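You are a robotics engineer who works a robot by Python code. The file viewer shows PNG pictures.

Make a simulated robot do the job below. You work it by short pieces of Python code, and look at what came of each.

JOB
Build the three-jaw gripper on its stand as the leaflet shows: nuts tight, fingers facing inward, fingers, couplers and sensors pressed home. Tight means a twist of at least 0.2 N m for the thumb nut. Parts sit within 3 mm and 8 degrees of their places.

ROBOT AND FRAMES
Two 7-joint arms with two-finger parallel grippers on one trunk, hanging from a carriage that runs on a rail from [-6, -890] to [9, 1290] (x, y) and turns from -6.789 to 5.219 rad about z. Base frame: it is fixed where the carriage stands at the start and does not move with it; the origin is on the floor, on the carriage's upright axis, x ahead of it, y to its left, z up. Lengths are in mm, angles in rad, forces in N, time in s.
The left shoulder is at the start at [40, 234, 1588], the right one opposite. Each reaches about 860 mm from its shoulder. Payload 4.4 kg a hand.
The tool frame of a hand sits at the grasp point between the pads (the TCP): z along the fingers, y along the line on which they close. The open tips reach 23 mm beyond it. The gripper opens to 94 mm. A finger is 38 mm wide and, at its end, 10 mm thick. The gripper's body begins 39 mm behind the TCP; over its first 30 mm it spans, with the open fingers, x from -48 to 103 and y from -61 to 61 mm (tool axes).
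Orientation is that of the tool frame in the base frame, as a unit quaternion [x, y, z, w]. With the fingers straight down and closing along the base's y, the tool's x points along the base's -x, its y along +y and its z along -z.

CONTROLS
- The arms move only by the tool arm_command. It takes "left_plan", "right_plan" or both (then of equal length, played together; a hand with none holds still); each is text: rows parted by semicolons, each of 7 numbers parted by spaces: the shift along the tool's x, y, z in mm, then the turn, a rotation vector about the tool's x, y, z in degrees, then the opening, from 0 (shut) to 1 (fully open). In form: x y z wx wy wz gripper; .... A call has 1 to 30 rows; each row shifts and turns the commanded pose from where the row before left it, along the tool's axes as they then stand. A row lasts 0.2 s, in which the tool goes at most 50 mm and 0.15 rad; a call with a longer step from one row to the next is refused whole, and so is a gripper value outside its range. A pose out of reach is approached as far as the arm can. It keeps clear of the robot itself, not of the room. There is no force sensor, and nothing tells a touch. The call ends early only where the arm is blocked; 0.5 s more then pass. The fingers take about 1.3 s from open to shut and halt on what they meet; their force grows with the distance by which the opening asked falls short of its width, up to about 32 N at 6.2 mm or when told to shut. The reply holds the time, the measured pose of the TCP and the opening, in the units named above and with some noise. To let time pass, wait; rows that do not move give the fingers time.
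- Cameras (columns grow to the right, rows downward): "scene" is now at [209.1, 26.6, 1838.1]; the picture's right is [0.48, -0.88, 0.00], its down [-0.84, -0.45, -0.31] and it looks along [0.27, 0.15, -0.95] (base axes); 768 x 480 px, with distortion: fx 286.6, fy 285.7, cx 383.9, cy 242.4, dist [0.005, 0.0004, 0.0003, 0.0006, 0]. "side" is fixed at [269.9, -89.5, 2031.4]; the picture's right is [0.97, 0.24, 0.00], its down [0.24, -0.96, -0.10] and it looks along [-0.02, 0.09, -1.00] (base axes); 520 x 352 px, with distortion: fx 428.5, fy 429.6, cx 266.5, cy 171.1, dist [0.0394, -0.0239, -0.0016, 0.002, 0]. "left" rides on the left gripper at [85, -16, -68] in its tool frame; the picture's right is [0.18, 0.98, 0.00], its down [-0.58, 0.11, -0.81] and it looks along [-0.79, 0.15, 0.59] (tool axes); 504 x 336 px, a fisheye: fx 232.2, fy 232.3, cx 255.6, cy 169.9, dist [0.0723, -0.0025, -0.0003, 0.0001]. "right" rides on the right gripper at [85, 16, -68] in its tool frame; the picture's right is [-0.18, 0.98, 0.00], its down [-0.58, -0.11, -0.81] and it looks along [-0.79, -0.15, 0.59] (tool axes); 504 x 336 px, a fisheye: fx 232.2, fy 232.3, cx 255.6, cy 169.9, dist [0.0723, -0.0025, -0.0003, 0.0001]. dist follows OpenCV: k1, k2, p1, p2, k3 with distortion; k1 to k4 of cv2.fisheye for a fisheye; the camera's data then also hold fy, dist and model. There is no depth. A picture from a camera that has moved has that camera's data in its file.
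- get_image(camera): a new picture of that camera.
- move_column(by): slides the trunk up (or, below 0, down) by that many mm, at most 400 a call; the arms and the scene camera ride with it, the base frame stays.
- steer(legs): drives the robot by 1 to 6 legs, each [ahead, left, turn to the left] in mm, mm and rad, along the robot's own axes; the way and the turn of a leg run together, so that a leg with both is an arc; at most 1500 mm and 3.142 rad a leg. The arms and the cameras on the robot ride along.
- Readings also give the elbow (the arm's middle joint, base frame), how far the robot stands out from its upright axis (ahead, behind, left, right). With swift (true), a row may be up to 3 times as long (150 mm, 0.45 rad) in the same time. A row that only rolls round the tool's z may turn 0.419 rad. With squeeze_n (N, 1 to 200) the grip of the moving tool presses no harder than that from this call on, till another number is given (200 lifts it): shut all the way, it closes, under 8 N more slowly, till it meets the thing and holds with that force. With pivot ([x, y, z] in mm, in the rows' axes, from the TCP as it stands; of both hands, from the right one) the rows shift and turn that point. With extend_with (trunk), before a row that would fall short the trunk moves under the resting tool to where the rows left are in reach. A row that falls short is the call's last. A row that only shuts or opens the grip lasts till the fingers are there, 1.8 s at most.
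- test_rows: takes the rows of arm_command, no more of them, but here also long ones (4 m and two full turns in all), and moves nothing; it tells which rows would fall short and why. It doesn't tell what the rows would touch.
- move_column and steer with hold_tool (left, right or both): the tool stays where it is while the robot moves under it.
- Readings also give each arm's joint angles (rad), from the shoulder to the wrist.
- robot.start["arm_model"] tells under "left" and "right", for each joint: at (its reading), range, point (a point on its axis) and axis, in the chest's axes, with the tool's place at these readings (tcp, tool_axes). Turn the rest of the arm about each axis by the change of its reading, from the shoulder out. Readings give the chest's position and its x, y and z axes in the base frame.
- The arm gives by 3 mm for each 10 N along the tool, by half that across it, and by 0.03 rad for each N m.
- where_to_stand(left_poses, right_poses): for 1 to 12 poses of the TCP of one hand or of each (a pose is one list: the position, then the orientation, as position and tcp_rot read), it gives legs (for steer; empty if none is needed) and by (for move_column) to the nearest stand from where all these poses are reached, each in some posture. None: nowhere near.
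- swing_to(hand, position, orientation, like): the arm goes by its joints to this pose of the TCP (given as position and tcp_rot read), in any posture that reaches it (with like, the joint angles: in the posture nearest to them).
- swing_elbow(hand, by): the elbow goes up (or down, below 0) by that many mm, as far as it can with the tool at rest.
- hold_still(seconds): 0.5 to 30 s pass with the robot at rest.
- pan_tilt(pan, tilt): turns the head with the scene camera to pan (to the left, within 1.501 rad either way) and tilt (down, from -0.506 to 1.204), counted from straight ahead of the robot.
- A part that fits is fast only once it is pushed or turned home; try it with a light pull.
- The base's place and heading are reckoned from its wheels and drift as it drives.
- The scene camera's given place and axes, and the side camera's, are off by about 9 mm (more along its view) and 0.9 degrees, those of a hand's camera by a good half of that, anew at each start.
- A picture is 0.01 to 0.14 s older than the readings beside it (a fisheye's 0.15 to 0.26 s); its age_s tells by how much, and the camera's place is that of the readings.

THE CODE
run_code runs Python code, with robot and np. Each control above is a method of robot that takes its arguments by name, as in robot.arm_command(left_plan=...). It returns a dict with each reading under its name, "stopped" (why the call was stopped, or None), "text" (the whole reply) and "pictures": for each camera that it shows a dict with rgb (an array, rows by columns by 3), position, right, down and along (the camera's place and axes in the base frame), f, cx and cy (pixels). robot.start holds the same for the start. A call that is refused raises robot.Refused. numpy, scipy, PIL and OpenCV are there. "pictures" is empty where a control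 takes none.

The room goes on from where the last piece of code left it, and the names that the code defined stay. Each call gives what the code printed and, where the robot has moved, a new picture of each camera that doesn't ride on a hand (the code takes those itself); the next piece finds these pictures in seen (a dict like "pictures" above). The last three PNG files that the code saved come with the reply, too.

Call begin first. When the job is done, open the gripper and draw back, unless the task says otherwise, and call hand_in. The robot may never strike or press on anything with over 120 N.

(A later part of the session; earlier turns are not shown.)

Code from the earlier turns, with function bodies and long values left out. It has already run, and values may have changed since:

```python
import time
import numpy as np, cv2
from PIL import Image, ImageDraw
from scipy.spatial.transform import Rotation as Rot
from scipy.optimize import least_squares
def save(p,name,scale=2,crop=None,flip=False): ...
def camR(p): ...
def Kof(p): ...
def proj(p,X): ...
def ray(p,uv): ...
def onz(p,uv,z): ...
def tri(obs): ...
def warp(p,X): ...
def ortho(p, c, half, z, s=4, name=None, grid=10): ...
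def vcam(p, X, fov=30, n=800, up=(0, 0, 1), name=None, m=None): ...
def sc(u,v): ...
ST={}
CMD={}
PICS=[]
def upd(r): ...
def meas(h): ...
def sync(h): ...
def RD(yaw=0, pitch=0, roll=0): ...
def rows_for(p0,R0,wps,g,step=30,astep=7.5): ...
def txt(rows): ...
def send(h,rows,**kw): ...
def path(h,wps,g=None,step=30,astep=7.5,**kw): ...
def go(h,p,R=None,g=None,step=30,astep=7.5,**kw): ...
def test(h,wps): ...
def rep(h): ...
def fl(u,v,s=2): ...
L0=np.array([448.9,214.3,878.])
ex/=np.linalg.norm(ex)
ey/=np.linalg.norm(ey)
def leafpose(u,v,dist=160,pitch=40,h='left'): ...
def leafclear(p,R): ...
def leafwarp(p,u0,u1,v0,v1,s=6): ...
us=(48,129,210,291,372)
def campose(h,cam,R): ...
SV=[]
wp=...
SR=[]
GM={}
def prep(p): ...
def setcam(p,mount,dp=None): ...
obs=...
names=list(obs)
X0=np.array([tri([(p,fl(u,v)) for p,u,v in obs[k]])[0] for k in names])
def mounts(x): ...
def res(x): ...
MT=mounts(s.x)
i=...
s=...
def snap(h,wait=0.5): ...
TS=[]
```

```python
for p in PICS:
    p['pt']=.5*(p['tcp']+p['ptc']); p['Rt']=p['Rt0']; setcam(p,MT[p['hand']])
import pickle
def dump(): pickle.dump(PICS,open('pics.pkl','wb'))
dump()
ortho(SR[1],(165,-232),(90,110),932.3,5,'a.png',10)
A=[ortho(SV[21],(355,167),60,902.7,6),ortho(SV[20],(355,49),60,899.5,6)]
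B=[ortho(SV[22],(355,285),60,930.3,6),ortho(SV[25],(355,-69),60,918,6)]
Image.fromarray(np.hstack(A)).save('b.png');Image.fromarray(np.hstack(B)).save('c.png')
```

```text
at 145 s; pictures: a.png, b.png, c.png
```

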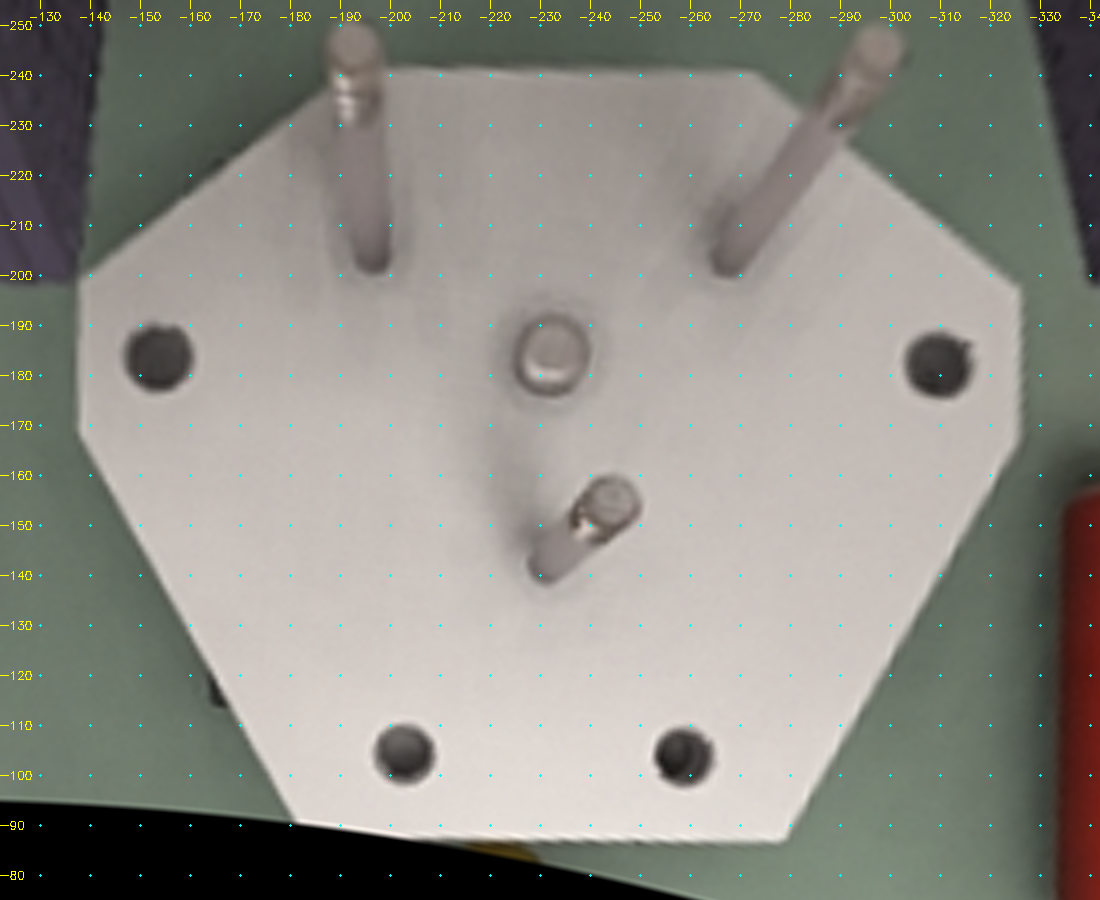

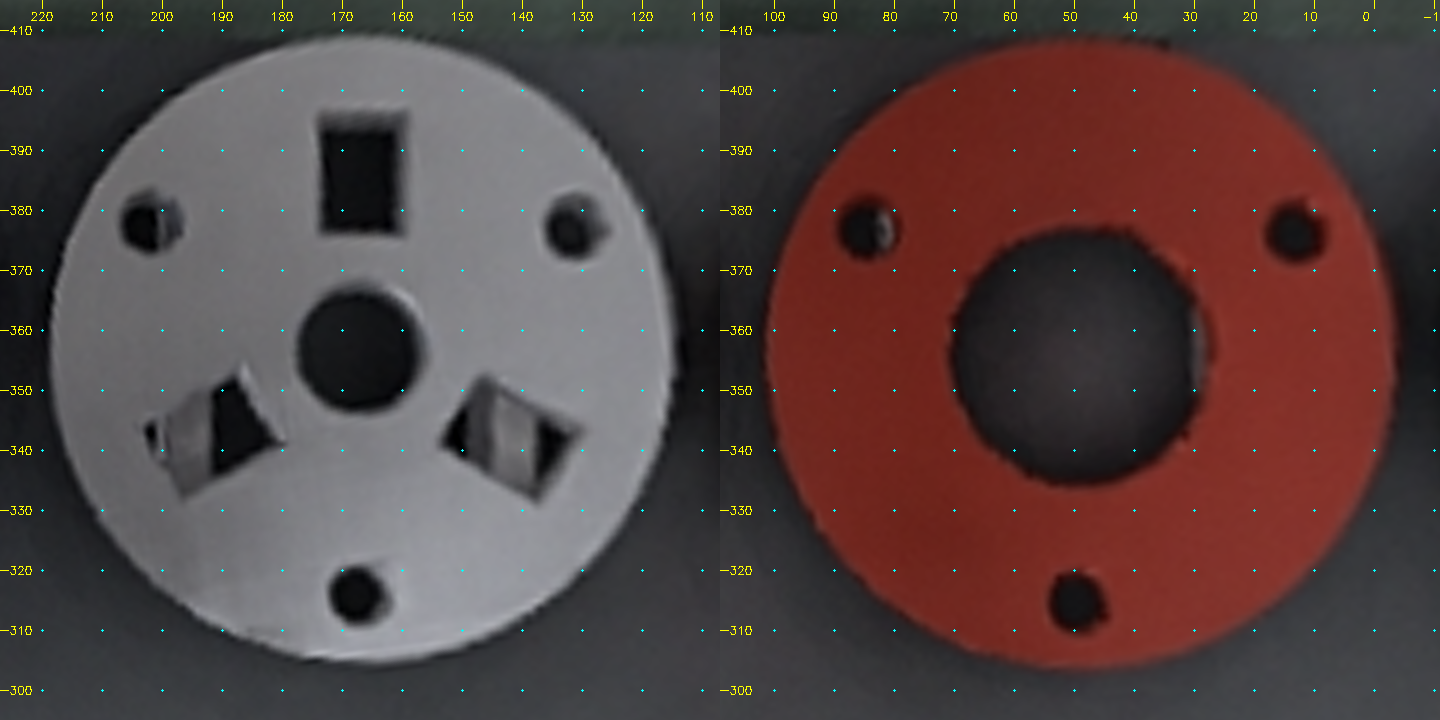

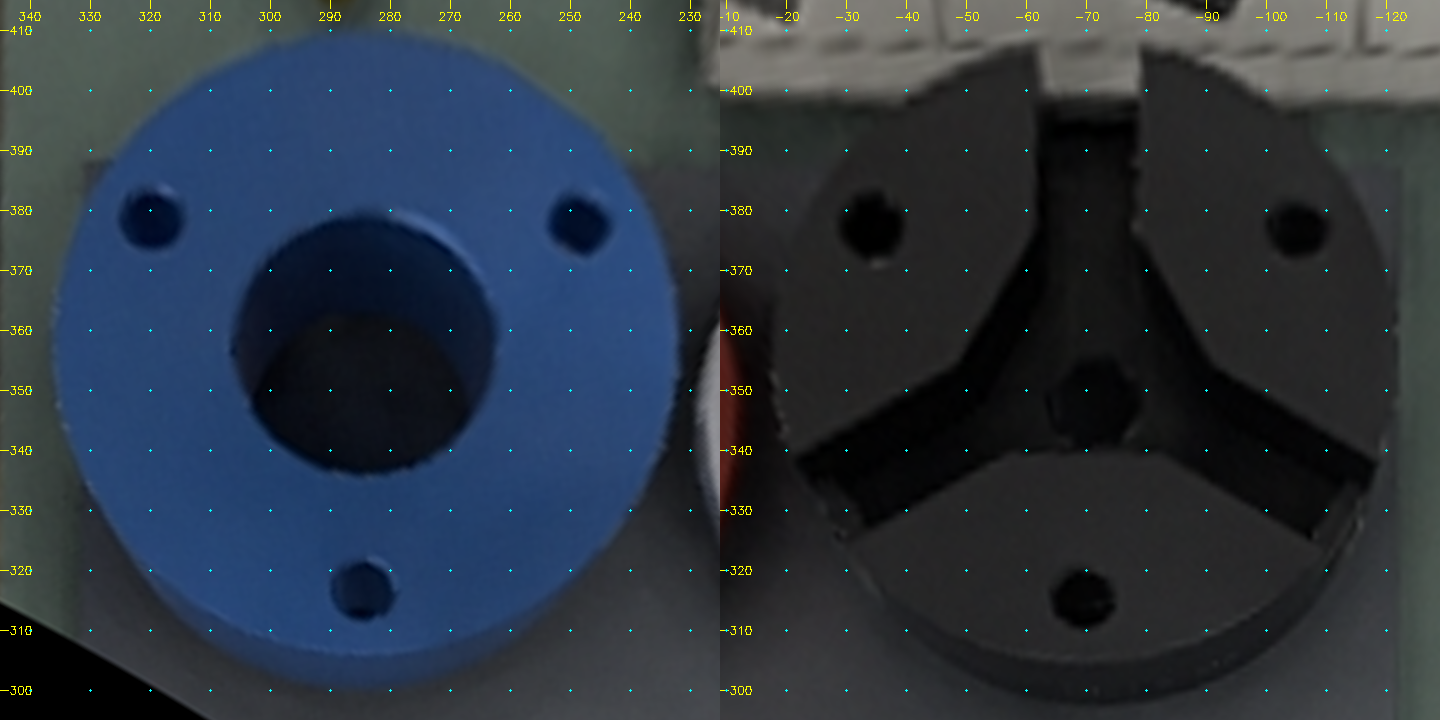

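```python
lib3=r'''
import scipy.sparse as sp, scipy.sparse.linalg as spl
from scipy.ndimage import map_coordinates, gaussian_filter
_poly={'left':[(186,0),(777,0),(766,110),(750,145),(756,185),(795,200),(793,290),(770,322),(728,420),(690,474),(652,474),(644,380),(670,268),(342,240),(362,345),(315,419),(283,412),(252,360),(220,270),(200,228),(216,215),(205,143),(222,130),(200,90)],
'right':[(195,0),(787,0),(778,100),(760,130),(775,140),(776,215),(785,228),(765,270),(730,360),(700,420),(672,424),(625,345),(642,238),(312,267),(338,380),(327,473),(292,472),(252,418),(205,320),(185,272),(215,225),(213,170),(232,143),(208,110)]}
def fl(u,v,s=2): return ((504*s-1-u+.5)/s-.5,(336*s-1-v+.5)/s-.5)
def _mk(poly):
    m=np.zeros((336,504),np.uint8); cv2.fillPoly(m,[np.array([fl(*q) for q in poly]).round().astype(np.int32)],1)
    yy,xx=np.mgrid[:336,:504]; m[np.hypot(xx-255.6,yy-169.9)>262]=1; m[:1]=1;m[-1:]=1;m[:,:1]=1;m[:,-1:]=1
    return cv2.dilate(m,np.ones((5,5),np.uint8))>0
MOPEN={h:_mk(_poly[h]) for h in _poly}
def maskof(p):
    if 'mask' in p: return p['mask']
    return MOPEN[p['hand']]
def fimg(p):
    if 'fi' not in p:
        a=p['rgb'].astype(np.float32); p['fi']=cv2.GaussianBlur(a,(0,0),0.55)
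    return p['fi']
def edges(p,X,T,w=2.5,minc=5,pol=None,col=None):
    """X points, T tangents; returns ok, edge pixel, normal, strength"""
    Y=(X-p['position'])@camR(p)
    uv=proj(p,X); t=proj(p,X+0.2*T)-uv; t/=np.linalg.norm(t,axis=1)[:,None]+1e-12
    n=np.c_[t[:,1],-t[:,0]]
    iu=np.clip(uv.round().astype(int),0,[503,335]); ok=(Y[:,2]>0)&(uv[:,0]>1)&(uv[:,0]<502)&(uv[:,1]>1)&(uv[:,1]<334)&~maskof(p)[iu[:,1],iu[:,0]]
    ds=0.25; s=np.arange(-w-.75,w+.76,ds)
    prof=0
    for a in(-.6,0,.6):
        G=(uv[:,None]+n[:,None]*s[None,:,None]+a*t[:,None]).astype(np.float32)
        G=np.clip(G,-5,600)
        prof=prof+cv2.remap(fimg(p),G[...,0],G[...,1],cv2.INTER_CUBIC)/3
    d=prof[:,4:]-prof[:,:-4]; sg=s[2:-2]
    if col is not None: g=d@np.array(col,float); g=np.abs(g) if pol is None else g*pol
    elif pol is None: g=np.linalg.norm(d,axis=2)/np.sqrt(3)
    else: g=d.mean(2)*pol
    sc=g*(1-0.35*(sg/w)**2)
    pk=(g[:,1:-1]>=g[:,:-2])&(g[:,1:-1]>=g[:,2:])
    k=np.where(pk,sc[:,1:-1],-1e9).argmax(1)+1; i=np.arange(len(X))
    g0,g1,g2=g[i,k-1],g[i,k],g[i,k+1]
    off=sg[k]+ds*np.clip(0.5*(g0-g2)/(g0-2*g1+g2-1e-9),-1,1)
    ok&=(g1>minc)&pk[i,k-1]
    return ok,uv+n*off[:,None],n,g1
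def dproj(p,X):
    u=proj(p,X); return u,np.stack([(proj(p,X+0.01*e)-u)/0.01 for e in np.eye(3)],-1)
'''
open('lib3.py','w').write(lib3); exec(lib3)
# linear scene model
TH=[];TN={};FE=[]
def par(n,v):
    if n not in TN: TN[n]=len(TH); TH.append(float(v))
    return TN[n]
def circ(n,c,zn,z,r,rn=None,rule='all',grp=None):
    FE.append(dict(n=n,k='c',x=par(n+'x',c[0]),y=par(n+'y',c[1]),z=par(zn,z),r=par(rn or n+'r',r),rule=rule,grp=grp))
def seg(n,a,b,zn,z,an,bn,grp=None):
    FE.append(dict(n=n,k='s',ax=par(an+'x',a[0]),ay=par(an+'y',a[1]),bx=par(bn+'x',b[0]),by=par(bn+'y',b[1]),z=par(zn,z),grp=grp))
def r2(a): a=np.radians(a); return np.array([[np.cos(a),-np.sin(a)],[np.sin(a),np.cos(a)]])
C0=np.array([183,-231.3]); RS=r2(-0.5)
V=[C0+RS@v for v in [(58,-40),(58,40),(15,94),(-15,94),(-96,48),(-96,-48),(-15,-94),(15,-94)]]
for i in range(8): seg('st%d'%i,V[i],V[(i+1)%8],'stz',932.3,'V%d'%i,'V%d'%((i+1)%8),'stand')
for n,v,r in[('hL',(0,78),6.8),('hR',(0,-78),6.8),('cL',(-79,28),6),('cR',(-79,-28),6)]: circ(n,C0+RS@v,'stz',932.3,r,n[0]+'r',grp='stand')
for n,c,z,ri in[('gask',(355.5,49),899.5,21.7),('cov',(356.3,166.7),902.7,10.8),('hous',(357.5,284),930.3,22),('guid',(356,-70),918,None)]:
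    circ(n,c,n+'z',z,52,rule='far',grp=n)
    if ri: circ(n+'i',c,n+'z',z,ri,rule='all',grp=n)
    for k in range(3): circ(n+'h%d'%k,np.array(c)+r2(180+120*k)@(41,0),n+'z',z,5.2,n+'hr',grp=n)
for k in range(4): circ('rk%d'%k,(96.2,183+42*k),'rkz',895.1,6.2 if k<2 else 5.5,grp='rack')
def fpts(f,cam,th):
    # rows of (indices, weights) for x,y,z
    if f['k']=='c':
        r=th[f['r']]; c=th[[f['x'],f['y'],f['z']]]; D=np.linalg.norm(c-cam)
        m=int(np.clip(2*np.pi*r*232/D/2.5,10,70)); t=np.arange(m)*2*np.pi/m; cs,sn=np.cos(t),np.sin(t)
        if f['rule']=='far':
            k=((c[0]+r*cs-cam[0])*cs+(c[1]+r*sn-cam[1])*sn)>0; cs,sn=cs[k],sn[k]
        m=len(cs); M=np.zeros((m,3,len(th))); M[:,0,f['x']]=1;M[:,1,f['y']]=1;M[:,2,f['z']]=1;M[:,0,f['r']]=cs;M[:,1,f['r']]=sn
        return M,np.c_[-sn,cs,0*cs]
    a=th[[f['ax'],f['ay']]];b=th[[f['bx'],f['by']]];L=np.linalg.norm(b-a); m=int(L/4); t=np.linspace(2/L,1-2/L,m)
    M=np.zeros((m,3,len(th))); M[:,0,f['ax']]=1-t;M[:,1,f['ay']]=1-t;M[:,0,f['bx']]=t;M[:,1,f['by']]=t;M[:,2,f['z']]=1
    return M,np.tile(np.r_[(b-a)/L,0],(m,1))
TH=np.array(TH)
def measure(p,w,th,grps=None):
    o=[]
    for fi,f in enumerate(FE):
        if grps and f['grp'] not in grps: continue
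        M,T=fpts(f,p['position'],th)
        if len(M)==0: continue
        X=M@th; d=X.mean(0)-p['position']; D=np.linalg.norm(d)
        if D>430 or -d[2]/D<0.42: continue
        ok,e,n,g=edges(p,X,T,w,minc=4 if f['grp']=='guid' else 7)
        if ok.sum()<4: continue
        o.append((M[ok],e[ok],n[ok],np.full(ok.sum(),fi)))
    if not o: return None
    return [np.concatenate(a) for a in zip(*o)]
def show(p,name,pts,scale=3,crop=None,pts2=None):
    a=cv2.resize(p['rgb'],None,fx=scale,fy=scale,interpolation=cv2.INTER_CUBIC)
    for P,c in((pts,(0,255,0)),(pts2,(255,0,255))):
        if P is not None:
            for u in P:
                if np.abs(u).max()<2000: cv2.circle(a,(int((u[0]+.5)*scale*16-8),int((u[1]+.5)*scale*16-8)),16,c,-1,cv2.LINE_AA,4)
    if crop is not None: a=a[crop[1]*scale:crop[3]*scale,crop[0]*scale:crop[2]*scale]
    a=np.ascontiguousarray(a[::-1,::-1])
    if name: Image.fromarray(a).save(name)
    return a
t0=time.time()
m=measure(SV[20],3,TH); print(len(m[0]),time.time()-t0); show(SV[20],'a.png',m[1],pts2=proj(SV[20],m[0]@TH))
m=measure(SR[13],3,TH); show(SR[13],'b.png',m[1],pts2=proj(SR[13],m[0]@TH));
```

```text
238 0.06655621528625488
at 145 s; pictures: a.png, b.png
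```

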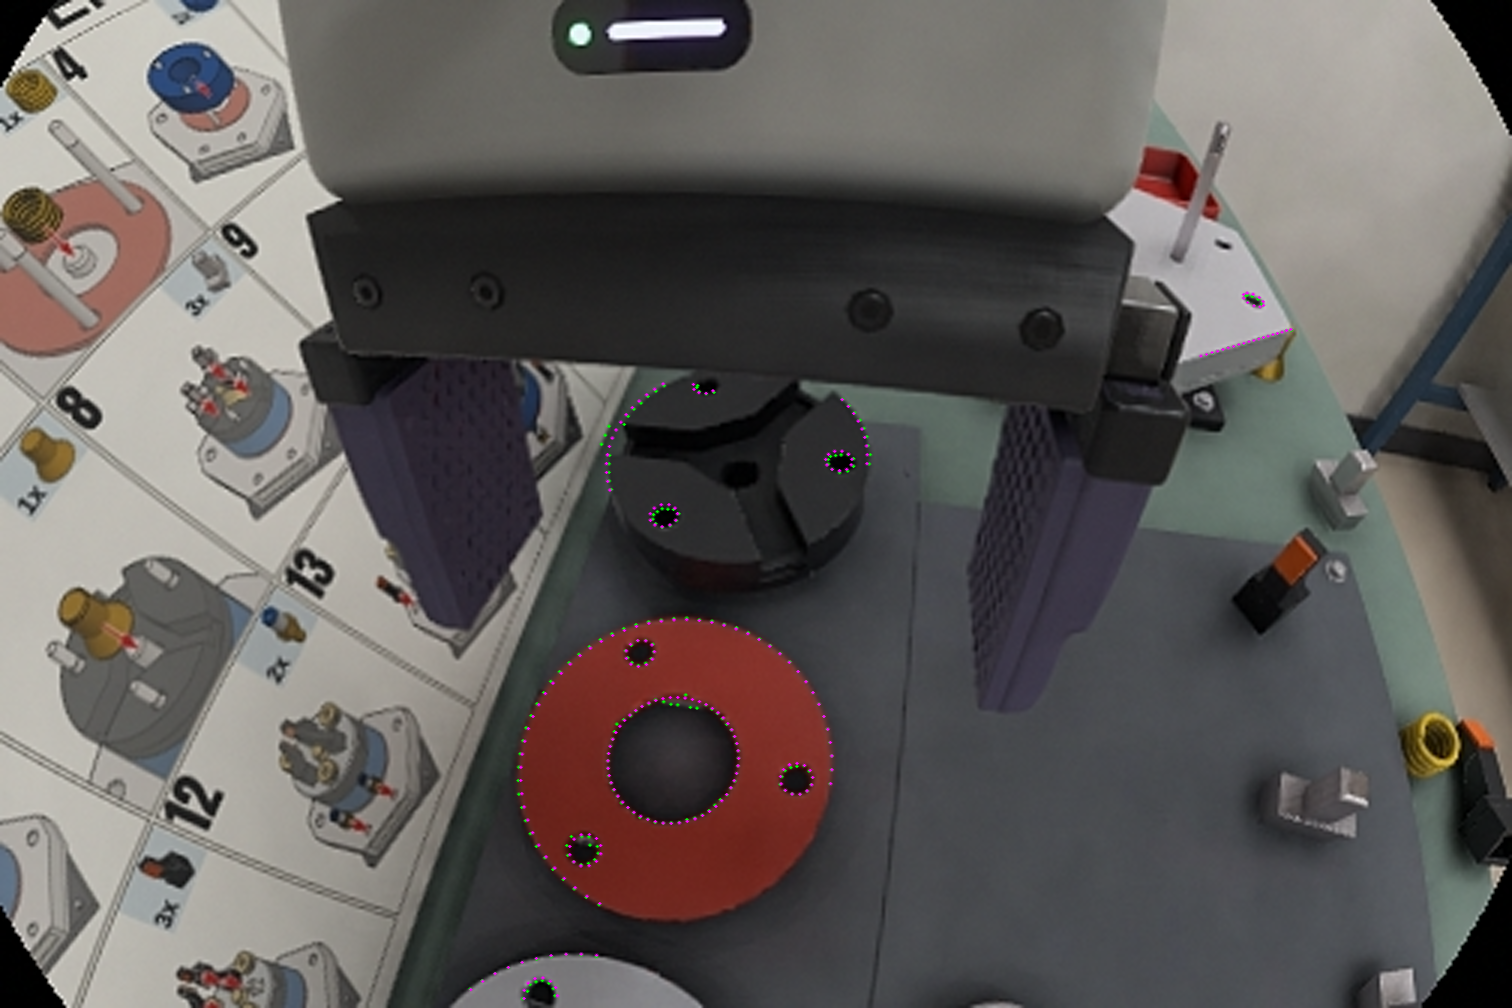

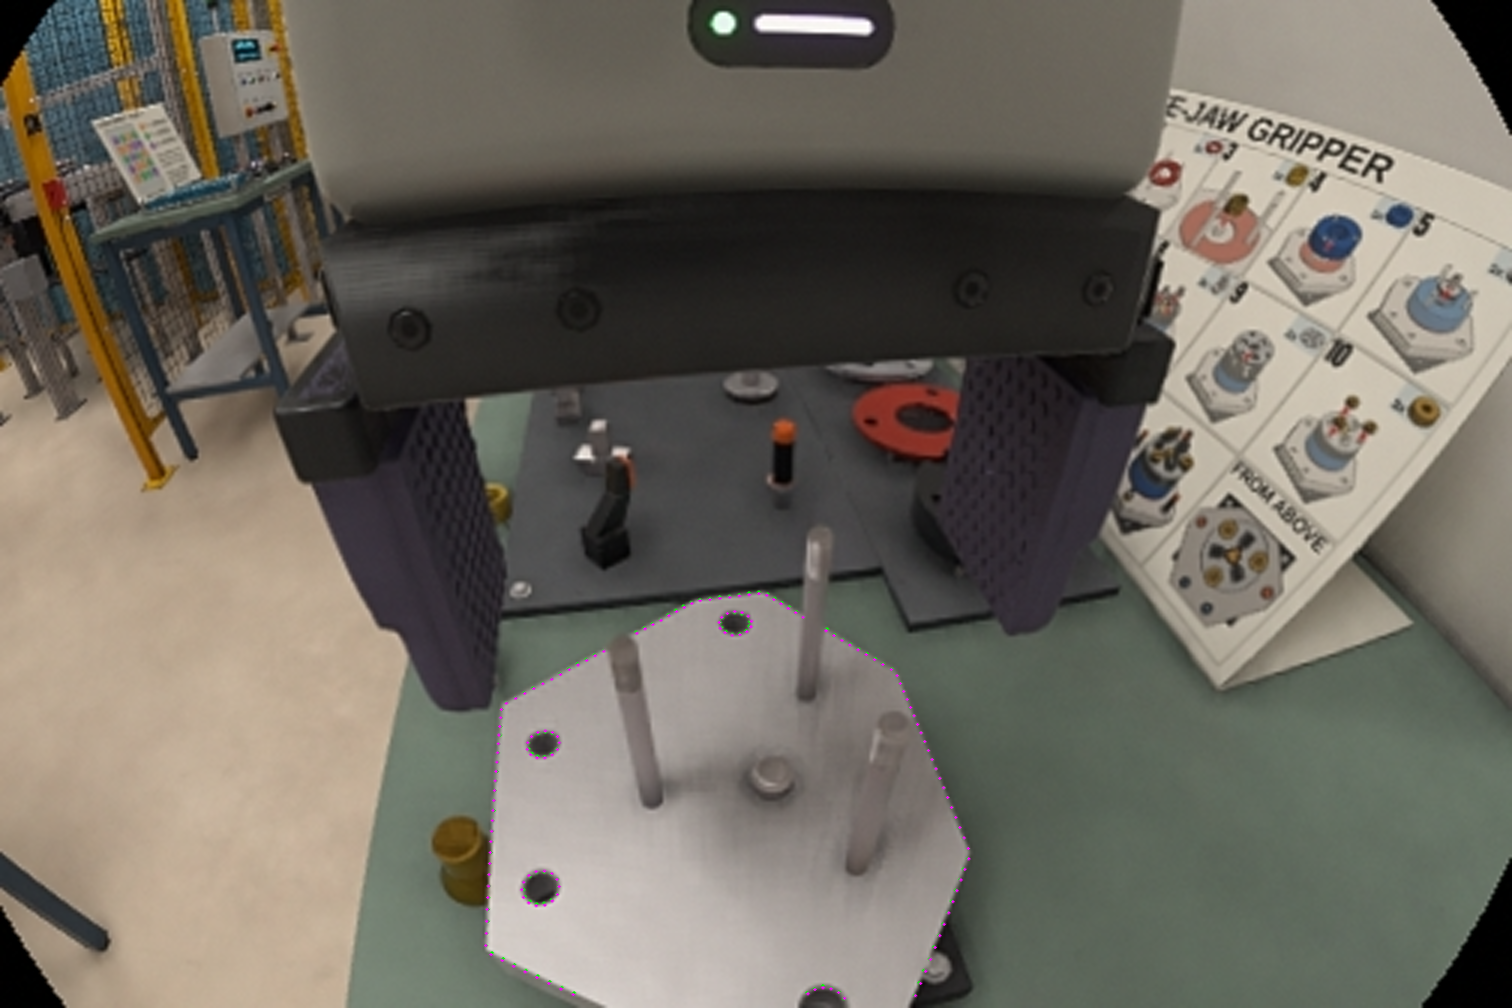

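```python
def lpatch(p,u,v,h,s=2):
    uu,vv=np.meshgrid(u+np.arange(-h*s,h*s+1)/s,v+np.arange(-h*s,h*s+1)/s)
    X=L0+uu[...,None]*ex+vv[...,None]*ey
    uv=proj(p,X).astype(np.float32)
    c=uv[::4,::4].reshape(-1,2)
    if (c<2).any() or (c>[501,333]).any() or ((X[0,0]-p['position'])@p['along'])<0: return None
    c=c.round().astype(int)
    if maskof(p)[c[:,1],c[:,0]].any(): return None
    J=np.array([uv[h*s,h*s+s]-uv[h*s,h*s],uv[h*s+s,h*s]-uv[h*s,h*s]]); sv=np.linalg.svd(J,compute_uv=False)
    return cv2.remap(fimg(p),uv[...,0],uv[...,1],cv2.INTER_CUBIC),sv
cand=[]
for i,u in enumerate(us):
    for vr in (273,190,105):
        cand+= [(u-36,vr-10),(u+28,vr-9),(u,vr-45),(u-12,vr-62),(u+14,vr-60)]
cand+=[(u,283) for u in range(30,300,30)]
LPT=[]
for (u,v) in cand:
    best=None
    for p in PICS[:17]:
        q=lpatch(p,u,v,11)
        if q and (best is None or q[1][1]>best[1][1]): best=q
    if best and best[0].mean(2).std()>14: LPT.append((u,v,best[0]))
print(len(LPT))
def lmeasure(p):
    o=[]
    for k,(u,v,T) in enumerate(LPT):
        q=lpatch(p,u,v,16)
        if not q or q[1][1]<0.42: continue
        sg=max(0.1,2*0.7*np.sqrt(max(0,1/q[1].mean()**2-0.4)))
        Tb=cv2.GaussianBlur(T,(0,0),sg).mean(2)
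        r=cv2.matchTemplate(q[0].mean(2),Tb,cv2.TM_CCOEFF_NORMED); j,i=np.unravel_index(r.argmax(),r.shape)
        if r.max()<0.85 or not(0<i<r.shape[1]-1 and 0<j<r.shape[0]-1): continue
        H=np.array([[r[j,i+1]+r[j,i-1]-2*r[j,i],(r[j+1,i+1]+r[j-1,i-1]-r[j+1,i-1]-r[j-1,i+1])/4],[0,r[j+1,i]+r[j-1,i]-2*r[j,i]]]);H[1,0]=H[0,1]
        if np.linalg.eigvalsh(-H)[0]<0.002: continue
        d=-np.linalg.solve(H,[(r[j,i+1]-r[j,i-1])/2,(r[j+1,i]-r[j-1,i])/2])
        o.append((k,proj(p,L0+(u+(i+d[0]-10)/2)*ex+(v+(j+d[1]-10)/2)*ey)))
    return o
BP=[p for p in PICS]
for p in BP: p['dp']=np.zeros(6)
LX=np.array([L0+u*ex+v*ey for u,v,T in LPT])
def skew(v): return np.array([[0,-v[2],v[1]],[v[2],0,-v[0]],[-v[1],v[0],0]])
def BA(w,iters=4,sp_=0.55,sr=0.25,remeasure=True):
    global TH,LX,MT
    nT=len(TH);nL=LX.size;nP=len(BP);N=nT+nL+12+6*nP
    if remeasure:
        for p in BP: p['em']=measure(p,w,TH); p['lm']=lmeasure(p)
    for it in range(iters):
        H=np.zeros((N,N));b=np.zeros(N);allr=[];alll=[]
        for ip,p in enumerate(BP):
            h=p['hand'];ih=nT+nL+(0 if h=='left' else 6);io=nT+nL+12+6*ip
            Rt=(Rot.from_rotvec(p['dp'][3:]/200)*p['Rt']).as_matrix(); pt=p['pt']+p['dp'][:3]
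            def posejac(X,g):
                return np.c_[-g@Rt,-np.cross(X-p['position'],g)@Rt/200,-g,-np.cross(X-pt,g)/200]
            pidx=np.r_[ih:ih+6,io:io+6]
            if p['em'] is not None:
                M,e,n,fi=p['em'];X=M@TH;u,J=dproj(p,X);r=((u-e)*n).sum(1);g=np.einsum('ni,nij->nj',n,J)
                A=np.c_[np.einsum('nj,njk->nk',g,M),posejac(X,g)];W=1/(1+(r/0.35)**2)/0.5**2;idx=np.r_[:nT,pidx]
                H[np.ix_(idx,idx)]+=A.T@(A*W[:,None]);b[idx]-=A.T@(W*r);allr.append(r);p['er']=r
            for k,e in p['lm']:
                X=LX[k][None];u,J=dproj(p,X);r=u[0]-e;g=J[0]
                A=np.c_[g,posejac(X,g)];W=1/(1+(r@r)/0.35**2)/0.25**2;idx=np.r_[nT+3*k:nT+3*k+3,pidx]
                H[np.ix_(idx,idx)]+=W*A.T@A;b[idx]-=W*A.T@r;alll.append(r)
            Wp=np.array([1/sp_**2]*3+[1/sr**2]*3);H[range(io,io+6),range(io,io+6)]+=Wp;b[io:io+6]-=Wp*p['dp']
        H[range(N),range(N)]+=0.02
        d=np.linalg.solve(H,b)
        TH=TH+d[:nT];LX=LX+d[nT:nT+nL].reshape(-1,3)
        for i,h in enumerate(('left','right')):
            x=d[nT+nL+6*i:nT+nL+6*i+6];MT[h]=(MT[h][0]+x[:3],Rot.from_rotvec(x[3:]/200)*MT[h][1])
        for ip,p in enumerate(BP):
            p['dp']=p['dp']+d[nT+nL+12+6*ip:][:6];setcam(p,MT[p['hand']],p['dp'])
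    cov=np.linalg.inv(H)
    print('med edge',np.median(np.abs(np.concatenate(allr))),'leaf',np.median(np.abs(alll)),len(alll),MT['left'][0],MT['right'][0],'sd',np.sqrt(np.diag(cov)[nT+nL:nT+nL+12]))
    print('dp std',np.std([p['dp'] for p in BP],0),[np.degrees((MT[h][1]*GM[h][1].inv()).as_rotvec()) for h in MT])
t0=time.time()
BA(3,5);BA(2,5);BA(1.5,6);print(time.time()-t0)
print({k:round(TH[v],2) for k,v in TN.items()})
```

```text
83
med edge 0.13287271542752868 leaf 0.04749136963370404 367 [ 94.05 -21.5  -75.13] [ 94.41  16.79 -74.64] sd [0.11 0.12 0.26 0.06 0.08 0.08 0.17 0.16 0.28 0.08 0.1  0.1 ]
dp std [0.48 0.44 0.43 0.11 0.12 0.14] [array([-0.19,  0.4 , -0.28]), array([-0.06,  0.02, -0.53])]
med edge 0.12622440009375074 leaf 0.03491115208605322 286 [ 94.02 -21.5  -75.2 ] [ 94.51  16.69 -74.64] sd [0.12 0.12 0.27 0.07 0.08 0.09 0.17 0.16 0.29 0.08 0.1  0.1 ]
dp std [0.47 0.44 0.43 0.11 0.11 0.14] [array([-0.2 ,  0.41, -0.27]), array([-0.09,  0.01, -0.53])]
med edge 0.12272601606627671 leaf 0.033890493135388056 300 [ 94.03 -21.51 -75.23] [ 94.54  16.7  -74.65] sd [0.12 0.12 0.27 0.07 0.08 0.09 0.17 0.16 0.29 0.08 0.1  0.1 ]
dp std [0.47 0.45 0.43 0.11 0.11 0.14] [array([-0.2 ,  0.41, -0.27]), array([-0.09,  0.  , -0.53])]
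57.08956789970398
{'V0x': np.float64(240.87), 'V0y': np.float64(-271.8), 'V1x': np.float64(241.49), 'V1y': np.float64(-191.99), 'stz': np.float64(936.18), 'V2x': np.float64(198.96), 'V2y': np.float64(-137.58), 'V3x': np.float64(168.95), 'V3y': np.float64(-137.3), 'V4x': np.float64(87.5), 'V4y': np.float64(-182.67), 'V5x': np.float64(86.68), 'V5y': np.float64(-278.59), 'V6x': np.float64(167.24), 'V6y': np.float64(-325.5), 'V7x': np.float64(197.43), 'V7y': np.float64(-325.67), 'hLx': np.float64(183.72), 'hLy': np.float64(-153.51), 'hr': np.float64(6.57), 'hRx': np.float64(182.52), 'hRy': np.float64(-309.29), 'cLx': np.float64(104.29), 'cLy': np.float64(-202.96), 'cr': np.float64(5.64), 'cRx': np.float64(103.78), 'cRy': np.float64(-258.84), 'gaskx': np.float64(355.48), 'gasky': np.float64(48.22), 'gaskz': np.float64(903.73), 'gaskr': np.float64(52.22), 'gaskix': np.float64(355.15), 'gaskiy': np.float64(48.3), 'gaskir': np.float64(21.59), 'gaskh0x': np.float64(314.17), 'gaskh0y': np.float64(48.7), 'gaskhr': np.float64(4.73), 'gaskh1x': np.float64(375.48), 'gaskh1y': np.float64(12.73), 'gaskh2x': np.float64(376.12), 'gaskh2y': np.float64(83.78), 'covx': np.float64(356.45), 'covy': np.float64(166.3), 'covz': np.float64(905.72), 'covr': np.float64(52.25), 'covix': np.float64(356.15), 'coviy': np.float64(166.36), 'covir': np.float64(10.55), 'covh0x': np.float64(315.09), 'covh0y': np.float64(166.73), 'covhr': np.float64(4.65), 'covh1x': np.float64(376.36), 'covh1y': np.float64(130.64), 'covh2x': np.float64(377.02), 'covh2y': np.float64(201.54), 'housx': np.float64(357.45), 'housy': np.float64(284.44), 'housz': np.float64(933.74), 'housr': np.float64(52.34), 'housix': np.float64(357.27), 'housiy': np.float64(284.49), 'housir': np.float64(21.6), 'housh0x': np.float64(316.14), 'housh0y':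 np.float64(284.7), 'houshr': np.float64(4.66), 'housh1x': np.float64(377.54), 'housh1y': np.float64(248.67), 'housh2x': np.float64(378.06), 'housh2y': np.float64(319.92), 'guidx': np.float64(354.69), 'guidy': np.float64(-69.79), 'guidz': np.float64(921.9), 'guidr': np.float64(51.94), 'guidh0x': np.float64(313.31), 'guidh0y': np.float64(-69.3), 'guidhr': np.float64(4.57), 'guidh1x': np.float64(374.58), 'guidh1y': np.float64(-105.24), 'guidh2x': np.float64(375.1), 'guidh2y': np.float64(-34.3), 'rk0x': np.float64(96.37), 'rk0y': np.float64(183.41), 'rkz': np.float64(898.95), 'rk0r': np.float64(6.56), 'rk1x': np.float64(96.66), 'rk1y': np.float64(225.49), 'rk1r': np.float64(6.58), 'rk2x': np.float64(97.02), 'rk2y': np.float64(267.46), 'rk2r': np.float64(5.59), 'rk3x': np.float64(97.3), 'rk3y': np.float64(309.41), 'rk3r': np.float64(5.63)}
at 145 s; pictures: none, as the robot has not moved
```

```python
def true(p): return p['pt']+p['dp'][:3], Rot.from_rotvec(p['dp'][3:]/200)*p['Rt']
for p in TS:
    t,R=true(p); print(p['cmd'][0],t-p['cmd'][0],np.degrees((R*p['cmd'][1].inv()).as_rotvec()))
for p,w in zip(SR,wp):
    t,R=true(p); print('R',w[0],t-w[0],np.degrees((R*w[1].inv()).as_rotvec()))
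wl=[((200,260,1040),RD(-90,-10)),((90,280,1010),RD(-90,-15)),((90,120,1010),RD(-90,-10)),((90,0,1030),RD(-90,0)),((130,-90,1070),RD(-90,0)),((200,-120,1070),RD(-90,-10)),((220,-170,1070),RD(-135,-10)),((200,-200,1070),RD(-180,-10)),((150,-60,1030),RD(-180,-10)),((130,60,1010),RD(-180,-10)),((130,200,1010),RD(-180,-10)),((250,200,1030),RD(-180,-15)),((300,150,1030),RD(-135,-15)),((330,40,1030),RD(-90,-15)),((330,160,1030),RD(-90,-15)),((340,250,1030),RD(-45,-10)),((330,170,1020),RD(0,-5)),((330,40,1020),RD(0,-5)),((320,-70,1020),RD(0,-5)),((300,50,1020),RD(45,0)),((260,150,1020),RD(80,0))]
for p,w in zip(SV[7:],wl):
    t,R=true(p); print('L',w[0],t-w[0],np.degrees((R*w[1].inv()).as_rotvec()))
```

```text
[ 180. -240. 1075.] [0.14 0.06 1.91] [-0.05  0.19  0.1 ]
[ 180.  -240.  1074.5] [-1.29  0.65  1.34] [-0.12  0.18  0.07]
[ 180. -240. 1074.] [-1.27  0.65  1.84] [-0.11  0.18  0.07]
[ 180. -240. 1073.] [-2.16 -0.41  1.42] [-0.11  0.19  0.07]
[ 180. -240. 1072.] [-2.2  -0.25  1.34] [-0.12  0.17  0.08]
[ 180. -240. 1070.] [-2.1  -0.27  0.88] [-0.12  0.18  0.07]
[ 180. -240. 1068.] [-2.07 -0.43  0.86] [-0.05  0.2   0.09]
[ 180. -240. 1063.] [-2.45 -0.09  0.89] [-0.03  0.2   0.09]
[ 180. -240. 1068.] [-2.24 -0.05  0.47] [-0.11  0.18  0.09]
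[ 181. -240. 1068.] [-1.92  0.    0.25] [-0.16  0.15  0.08]
[ 183. -240. 1068.] [-2.33 -0.66  0.34] [-0.1   0.19  0.08]
[ 188. -240. 1068.] [-2.53  0.14  1.19] [-0.08  0.19  0.07]
[ 198. -240. 1068.] [-1.41  0.09  1.01] [-0.03  0.17  0.08]
[ 180. -240. 1075.] [-1.03  0.05  1.86] [-0.07  0.16  0.08]
R (300, -220, 1090) [-2.3  -0.31 -0.73] [-0.09 -0.04  0.04]
R (180, -220, 1080) [-0.68  0.3   1.28] [ 0.11 -0.16 -0.01]
R (310, -60, 1020) [ 0.   -0.21  0.68] [-0.13  0.23 -0.01]
R (310, 60, 1020) [-0.4   2.31  0.04] [-0.14  0.22 -0.29]
R (230, 40, 1020) [-0.53  0.94  1.04] [-0.01  0.29  0.11]
R (320, 20, 1030) [ 0.26 -0.88  0.33] [ 0.04  0.17 -0.03]
R (190, -110, 1070) [ 0.5  -0.33  1.49] [ 0.11  0.15 -0.08]
R (200, -210, 1075) [-1.33  0.38  1.02] [-0.2   0.16  0.12]
R (200, -220, 1075) [-0.65 -1.26  0.17] [-0.22  0.09  0.14]
R (140, -30, 1020) [-1.88 -1.38  1.55] [0.1  0.12 0.12]
R (160, 100, 1020) [-1.78 -0.47  1.11] [-0.03  0.28 -0.23]
R (310, 20, 1030) [-0.2  -2.37 -0.46] [-0.15  0.   -0.07]
R (320, -120, 1030) [-1.93 -0.95  0.51] [-0.07  0.17  0.09]
R (170, -260, 1075) [-0.72  0.71  1.11] [-0.06  0.18  0.1 ]
L (200, 260, 1040) [ 0.6  -0.67 -1.12] [0.02 0.01 0.05]
L (90, 280, 1010) [ 0.95 -0.52 -1.57] [0.08 0.01 0.07]
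L (90, 120, 1010) [-0.4   0.12 -1.72] [0.05 0.14 0.04]
L (90, 0, 1030) [-0.23 -2.01 -0.96] [0.12 0.08 0.06]
L (130, -90, 1070) [-0.12 -2.39 -1.64] [ 0.1  -0.02  0.08]
L (200, -120, 1070) [-0.28 -2.12 -2.59] [-0.08  0.05 -0.02]
L (220, -170, 1070) [-0.69 -0.74 -2.42] [ 0.03 -0.24  0.16]
L (200, -200, 1070) [-0.36 -0.76 -1.63] [-0.03 -0.08 -0.01]
L (150, -60, 1030) [ 0.75 -1.7  -2.  ] [ 0.07 -0.15  0.01]
L (130, 60, 1010) [-0.83  0.02  0.19] [-0.   -0.19  0.04]
L (130, 200, 1010) [ 0.17 -1.09 -0.06] [-0.03 -0.05 -0.08]
L (250, 200, 1030) [ 0.85 -1.67 -1.38] [ 0.24  0.23 -0.05]
L (300, 150, 1030) [ 0.89 -1.7  -0.63] [0.05 0.02 0.03]
L (330, 40, 1030) [-0.69 -1.72 -1.04] [ 0.33 -0.07  0.06]
L (330, 160, 1030) [ 1.04 -2.01 -1.25] [ 0.24  0.02 -0.05]
L (340, 250, 1030) [ 0.61 -1.34 -1.37] [ 0.06 -0.2  -0.33]
L (330, 170, 1020) [ 0.28 -1.81 -0.78] [ 0.    0.05 -0.11]
L (330, 40, 1020) [-0.03 -1.75 -0.57] [-0.   -0.   -0.15]
L (320, -70, 1020) [ 1.1   0.52 -0.47] [ 0.01  0.01 -0.08]
L (300, 50, 1020) [-0.37 -0.34 -1.61] [ 0.09  0.23 -0.13]
L (260, 150, 1020) [ 0.38 -1.36 -0.91] [-0.11 -0.07 -0.13]
at 145 s; pictures: none, as the robot has not moved
```

```python
def toolcam(p):
    q=dict(p); t,Rm=MT[p['hand']]; M=Rm.as_matrix(); q['position']=t; q['right'],q['down'],q['along']=M.T; return q
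def onplane(p,uv,P,n):
    v=ray(p,uv);o=np.array(p['position']);n=np.array(n,float); return o+v*(((np.array(P)-o)@n)/(v@n))[...,None]
tl=toolcam(SV[0]);tr=toolcam(SR[0])
for uv,y in[((652,473),47),((644,380),47),((315,418),-47),((361,344),-47),((342,240),-47),((670,268),47)]:
    print('L',uv,onplane(tl,fl(*uv),(0,y,0),(0,1,0)),onplane(tl,fl(*uv),(0,-y,0),(0,1,0)))
for uv,y in[((327,472),47),((338,380),47),((672,423),-47),((625,345),-47)]:
    print('R',uv,onplane(tr,fl(*uv),(0,y,0),(0,1,0)),onplane(tr,fl(*uv),(0,-y,0),(0,1,0)))
wr=[((250,-260,1130),RD(-270,0)),((280,-130,1130),RD(-270,35))]
wl=[((280,200,1150),RD(0,0)),((280,0,1120),RD(0,0))]
print(test('right',wr),test('left',wl))
```

```text
L (652, 473) [ 290.24   47.   -328.69] [ 21.02 -47.    19.09]
L (644, 380) [ 389.28   47.   -333.15] [-15.84 -47.    20.75]
L (315, 418) [ 122.45  -47.   -111.25] [17.63 47.   21.6 ]
L (361, 344) [ 135.33  -47.   -111.01] [-16.96  47.    20.93]
L (342, 240) [135.85 -47.   -96.71] [-18.38  47.   -17.49]
L (670, 268) [ 392.79   47.   -228.91] [-17.14 -47.   -18.04]
R (327, 472) [19.84 47.   19.89] [ 251.53  -47.   -273.36]
R (338, 380) [-16.35  47.    20.62] [ 327.6   -47.   -274.89]
R (672, 423) [ 19.64 -47.    20.06] [ 130.17   47.   -119.71]
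R (625, 345) [-16.07 -47.    19.59] [ 147.16   47.   -119.48]
every row is in reach every row is in reach
at 145 s; pictures: scene, side
```

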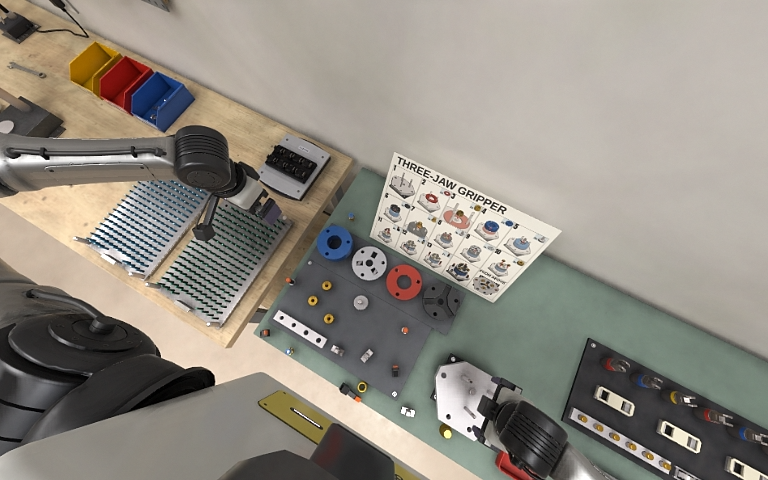

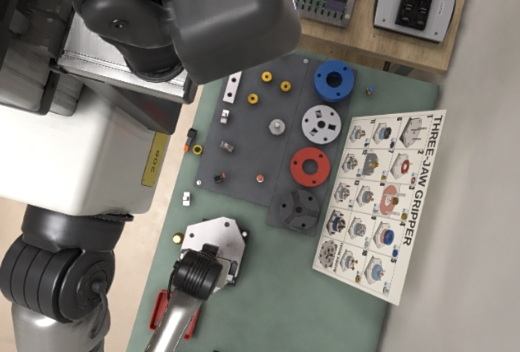

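```python
path('right',wr)
path('left',[((280,200,1150),RD(0,0)),((280,20,1070),RD(0,0))])
a=snap('right'); la=snap('left',0)
go('left',(280,20,1070),RD(-90,0))
b=snap('right'); lb=snap('left',0)
save(a,'a.png',flip=True);save(b,'b.png',flip=True)
```

```text
at 153 s; pictures: scene, side, a.png, b.png
```

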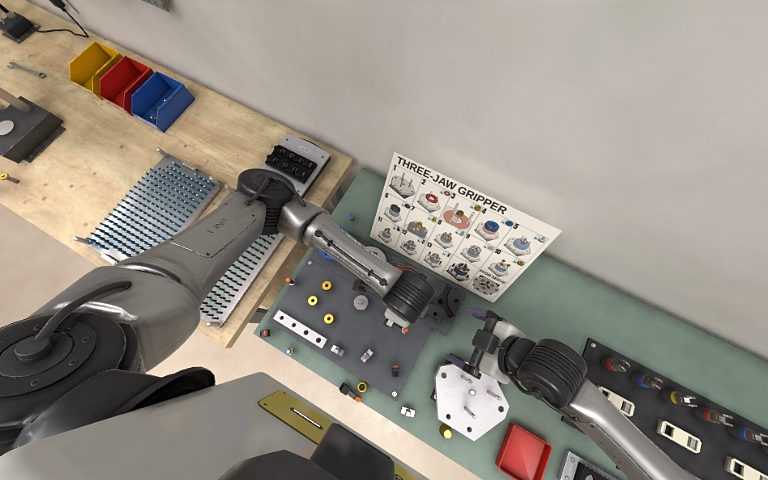

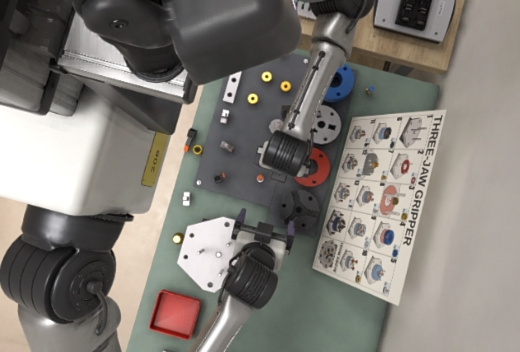

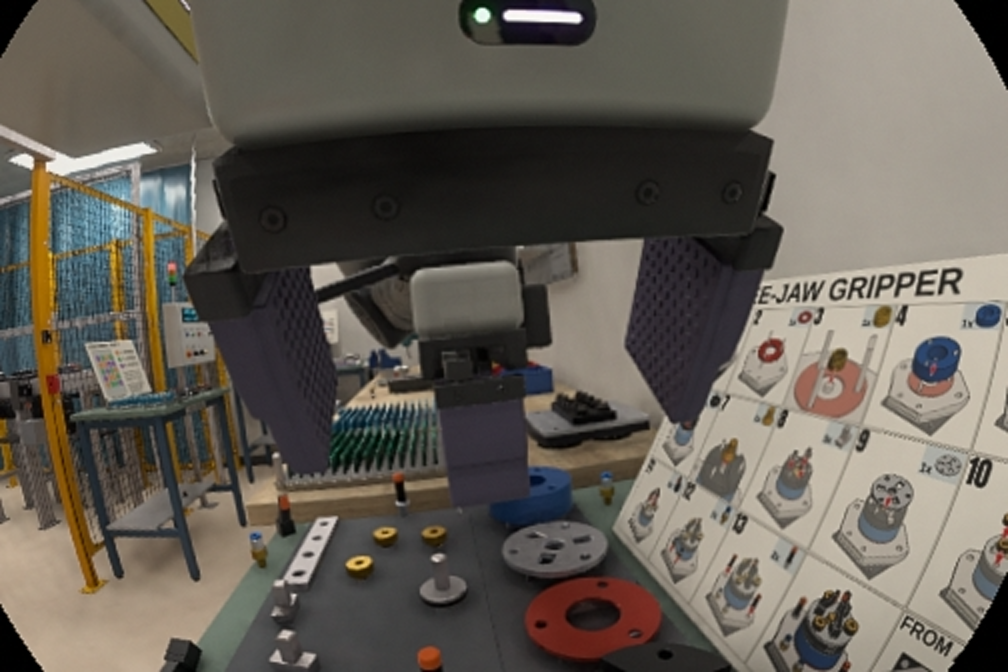

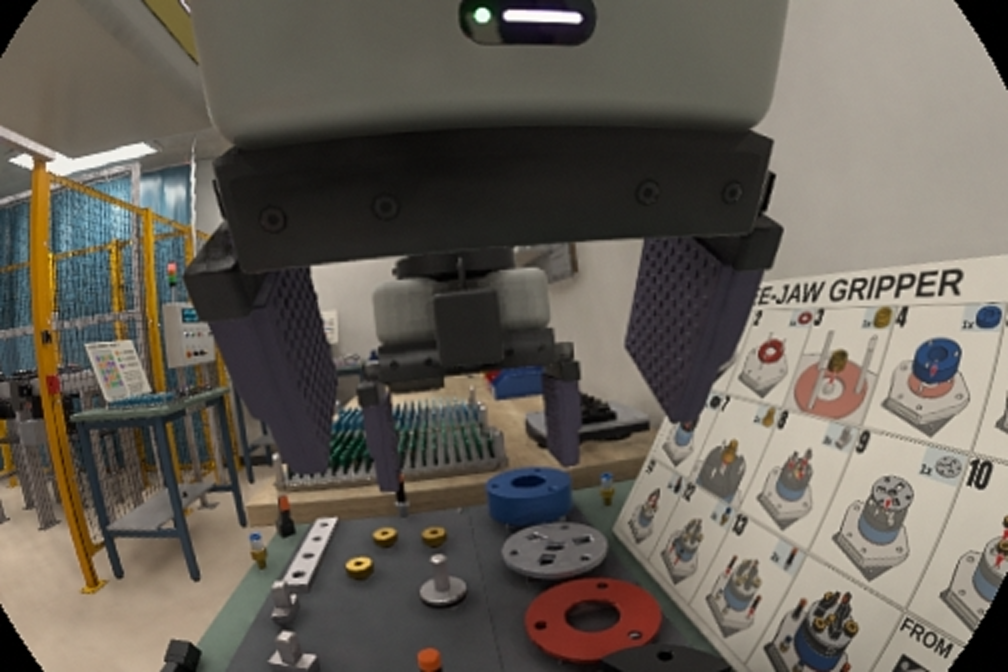

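```python
ACTIVE={'stand','gask','cov','hous','guid','rack'}
def locate(p,grps=None,leaf=True,sp_=0.6,sr=0.25,ws=(3,1.5),verbose=False,extra=None):
    p['dp']=np.zeros(6); setcam(p,MT[p['hand']],p['dp'])
    lm=lmeasure(p) if leaf else []
    for w in ws:
        em=measure(p,w,TH,grps or ACTIVE)
        if em is not None: X0=em[0]@TH; e0,n0=em[1],em[2]
        else: X0=np.zeros((0,3));e0=np.zeros((0,2));n0=e0
        Wt=np.full(len(X0),1/0.5**2)
        for k,e in lm:
            X0=np.r_[X0,[LX[k]]*2];e0=np.r_[e0,[e,e]];n0=np.r_[n0,np.eye(2)];Wt=np.r_[Wt,[16,16]]
        if len(X0)==0: return p
        for it in range(6):
            u,J=dproj(p,X0);r=((u-e0)*n0).sum(1);g=np.einsum('ni,nij->nj',n0,J)
            A=np.c_[-g,-np.cross(X0-(p['pt']+p['dp'][:3]),g)/200];W=Wt/(1+(r/(0.35*max(1,3-it)))**2)
            Wp=np.array([1/sp_**2]*3+[1/sr**2]*3);H=A.T@(A*W[:,None])+np.diag(Wp)
            p['dp']=p['dp']+np.linalg.solve(H,-A.T@(W*r)-Wp*p['dp']);setcam(p,MT[p['hand']],p['dp'])
    p['sd']=np.sqrt(np.diag(np.linalg.inv(H)));p['ee']=e0
    if verbose: print('loc',p['hand'],p['id'],'n',len(X0),'leaf',len(lm),'med',round(np.median(np.abs(r)),2),'dp',p['dp'],'sd',p['sd'][:3])
    return p
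def plane(p,O,U,Vv,ur,vr,s=6,grid=10,name=None,gain=1):
    # picture right = +U, up = +V
    O,U,Vv=map(lambda a:np.array(a,float),(O,U,Vv))
    u,v=np.meshgrid(ur[0]+(np.arange(int((ur[1]-ur[0])*s))+.5)/s,vr[1]-(np.arange(int((vr[1]-vr[0])*s))+.5)/s)
    a=warp(p,O+u[...,None]*U+v[...,None]*Vv)
    if gain!=1: a=(255*(a/255.)**(1/gain)).astype(np.uint8)
    if grid:
        gu=np.arange(np.ceil(ur[0]/grid)*grid,ur[1],grid);gv=np.arange(np.ceil(vr[0]/grid)*grid,vr[1],grid)
        for y in gv:
            r=int((vr[1]-y)*s);cv2.putText(a,'%d'%y,(2,r+4),0,0.4,(255,255,0),1)
            for x in gu: cv2.circle(a,(int((x-ur[0])*s),r),1,(0,255,255),-1)
        for x in gu: cv2.putText(a,'%d'%x,(int((x-ur[0])*s)-10,12),0,0.4,(255,255,0),1)
    if name: Image.fromarray(a).save(name)
    return a
def sv(name,*ims):
    H=max(i.shape[0] for i in ims)
    Image.fromarray(np.hstack([np.pad(i,((0,H-i.shape[0]),(0,4),(0,0))) for i in ims])).save(name)
for p in(a,la,b,lb): locate(p,verbose=True)
t,R=true(la); A=plane(a,t+R.apply([0,-57,0]),-R.apply([1,0,0]),-R.apply([0,0,1]),(-60,50),(-35,90),6,gain=1.6)
t,R=true(lb); B=plane(b,t+R.apply([-19,0,0]),R.apply([0,1,0]),-R.apply([0,0,1]),(-75,75),(-35,90),6,gain=1.6)
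sv('a.png',A,B)
```

```text
loc right 73 n 132 leaf 1 med 0.14 dp [-0.23 -1.   -0.98 -0.37  0.1  -0.04] sd [0.32 0.32 0.29]
loc left 74 n 344 leaf 11 med 0.15 dp [ 0.11  0.38 -0.7  -0.19 -0.06 -0.06] sd [0.18 0.17 0.18]
loc right 75 n 133 leaf 1 med 0.14 dp [ 0.21  0.1  -0.12  0.04 -0.02 -0.03] sd [0.31 0.32 0.29]
loc left 76 n 229 leaf 6 med 0.13 dp [-0.   -0.54 -0.21 -0.17  0.15 -0.15] sd [0.18 0.17 0.18]
at 153 s; pictures: a.png
```

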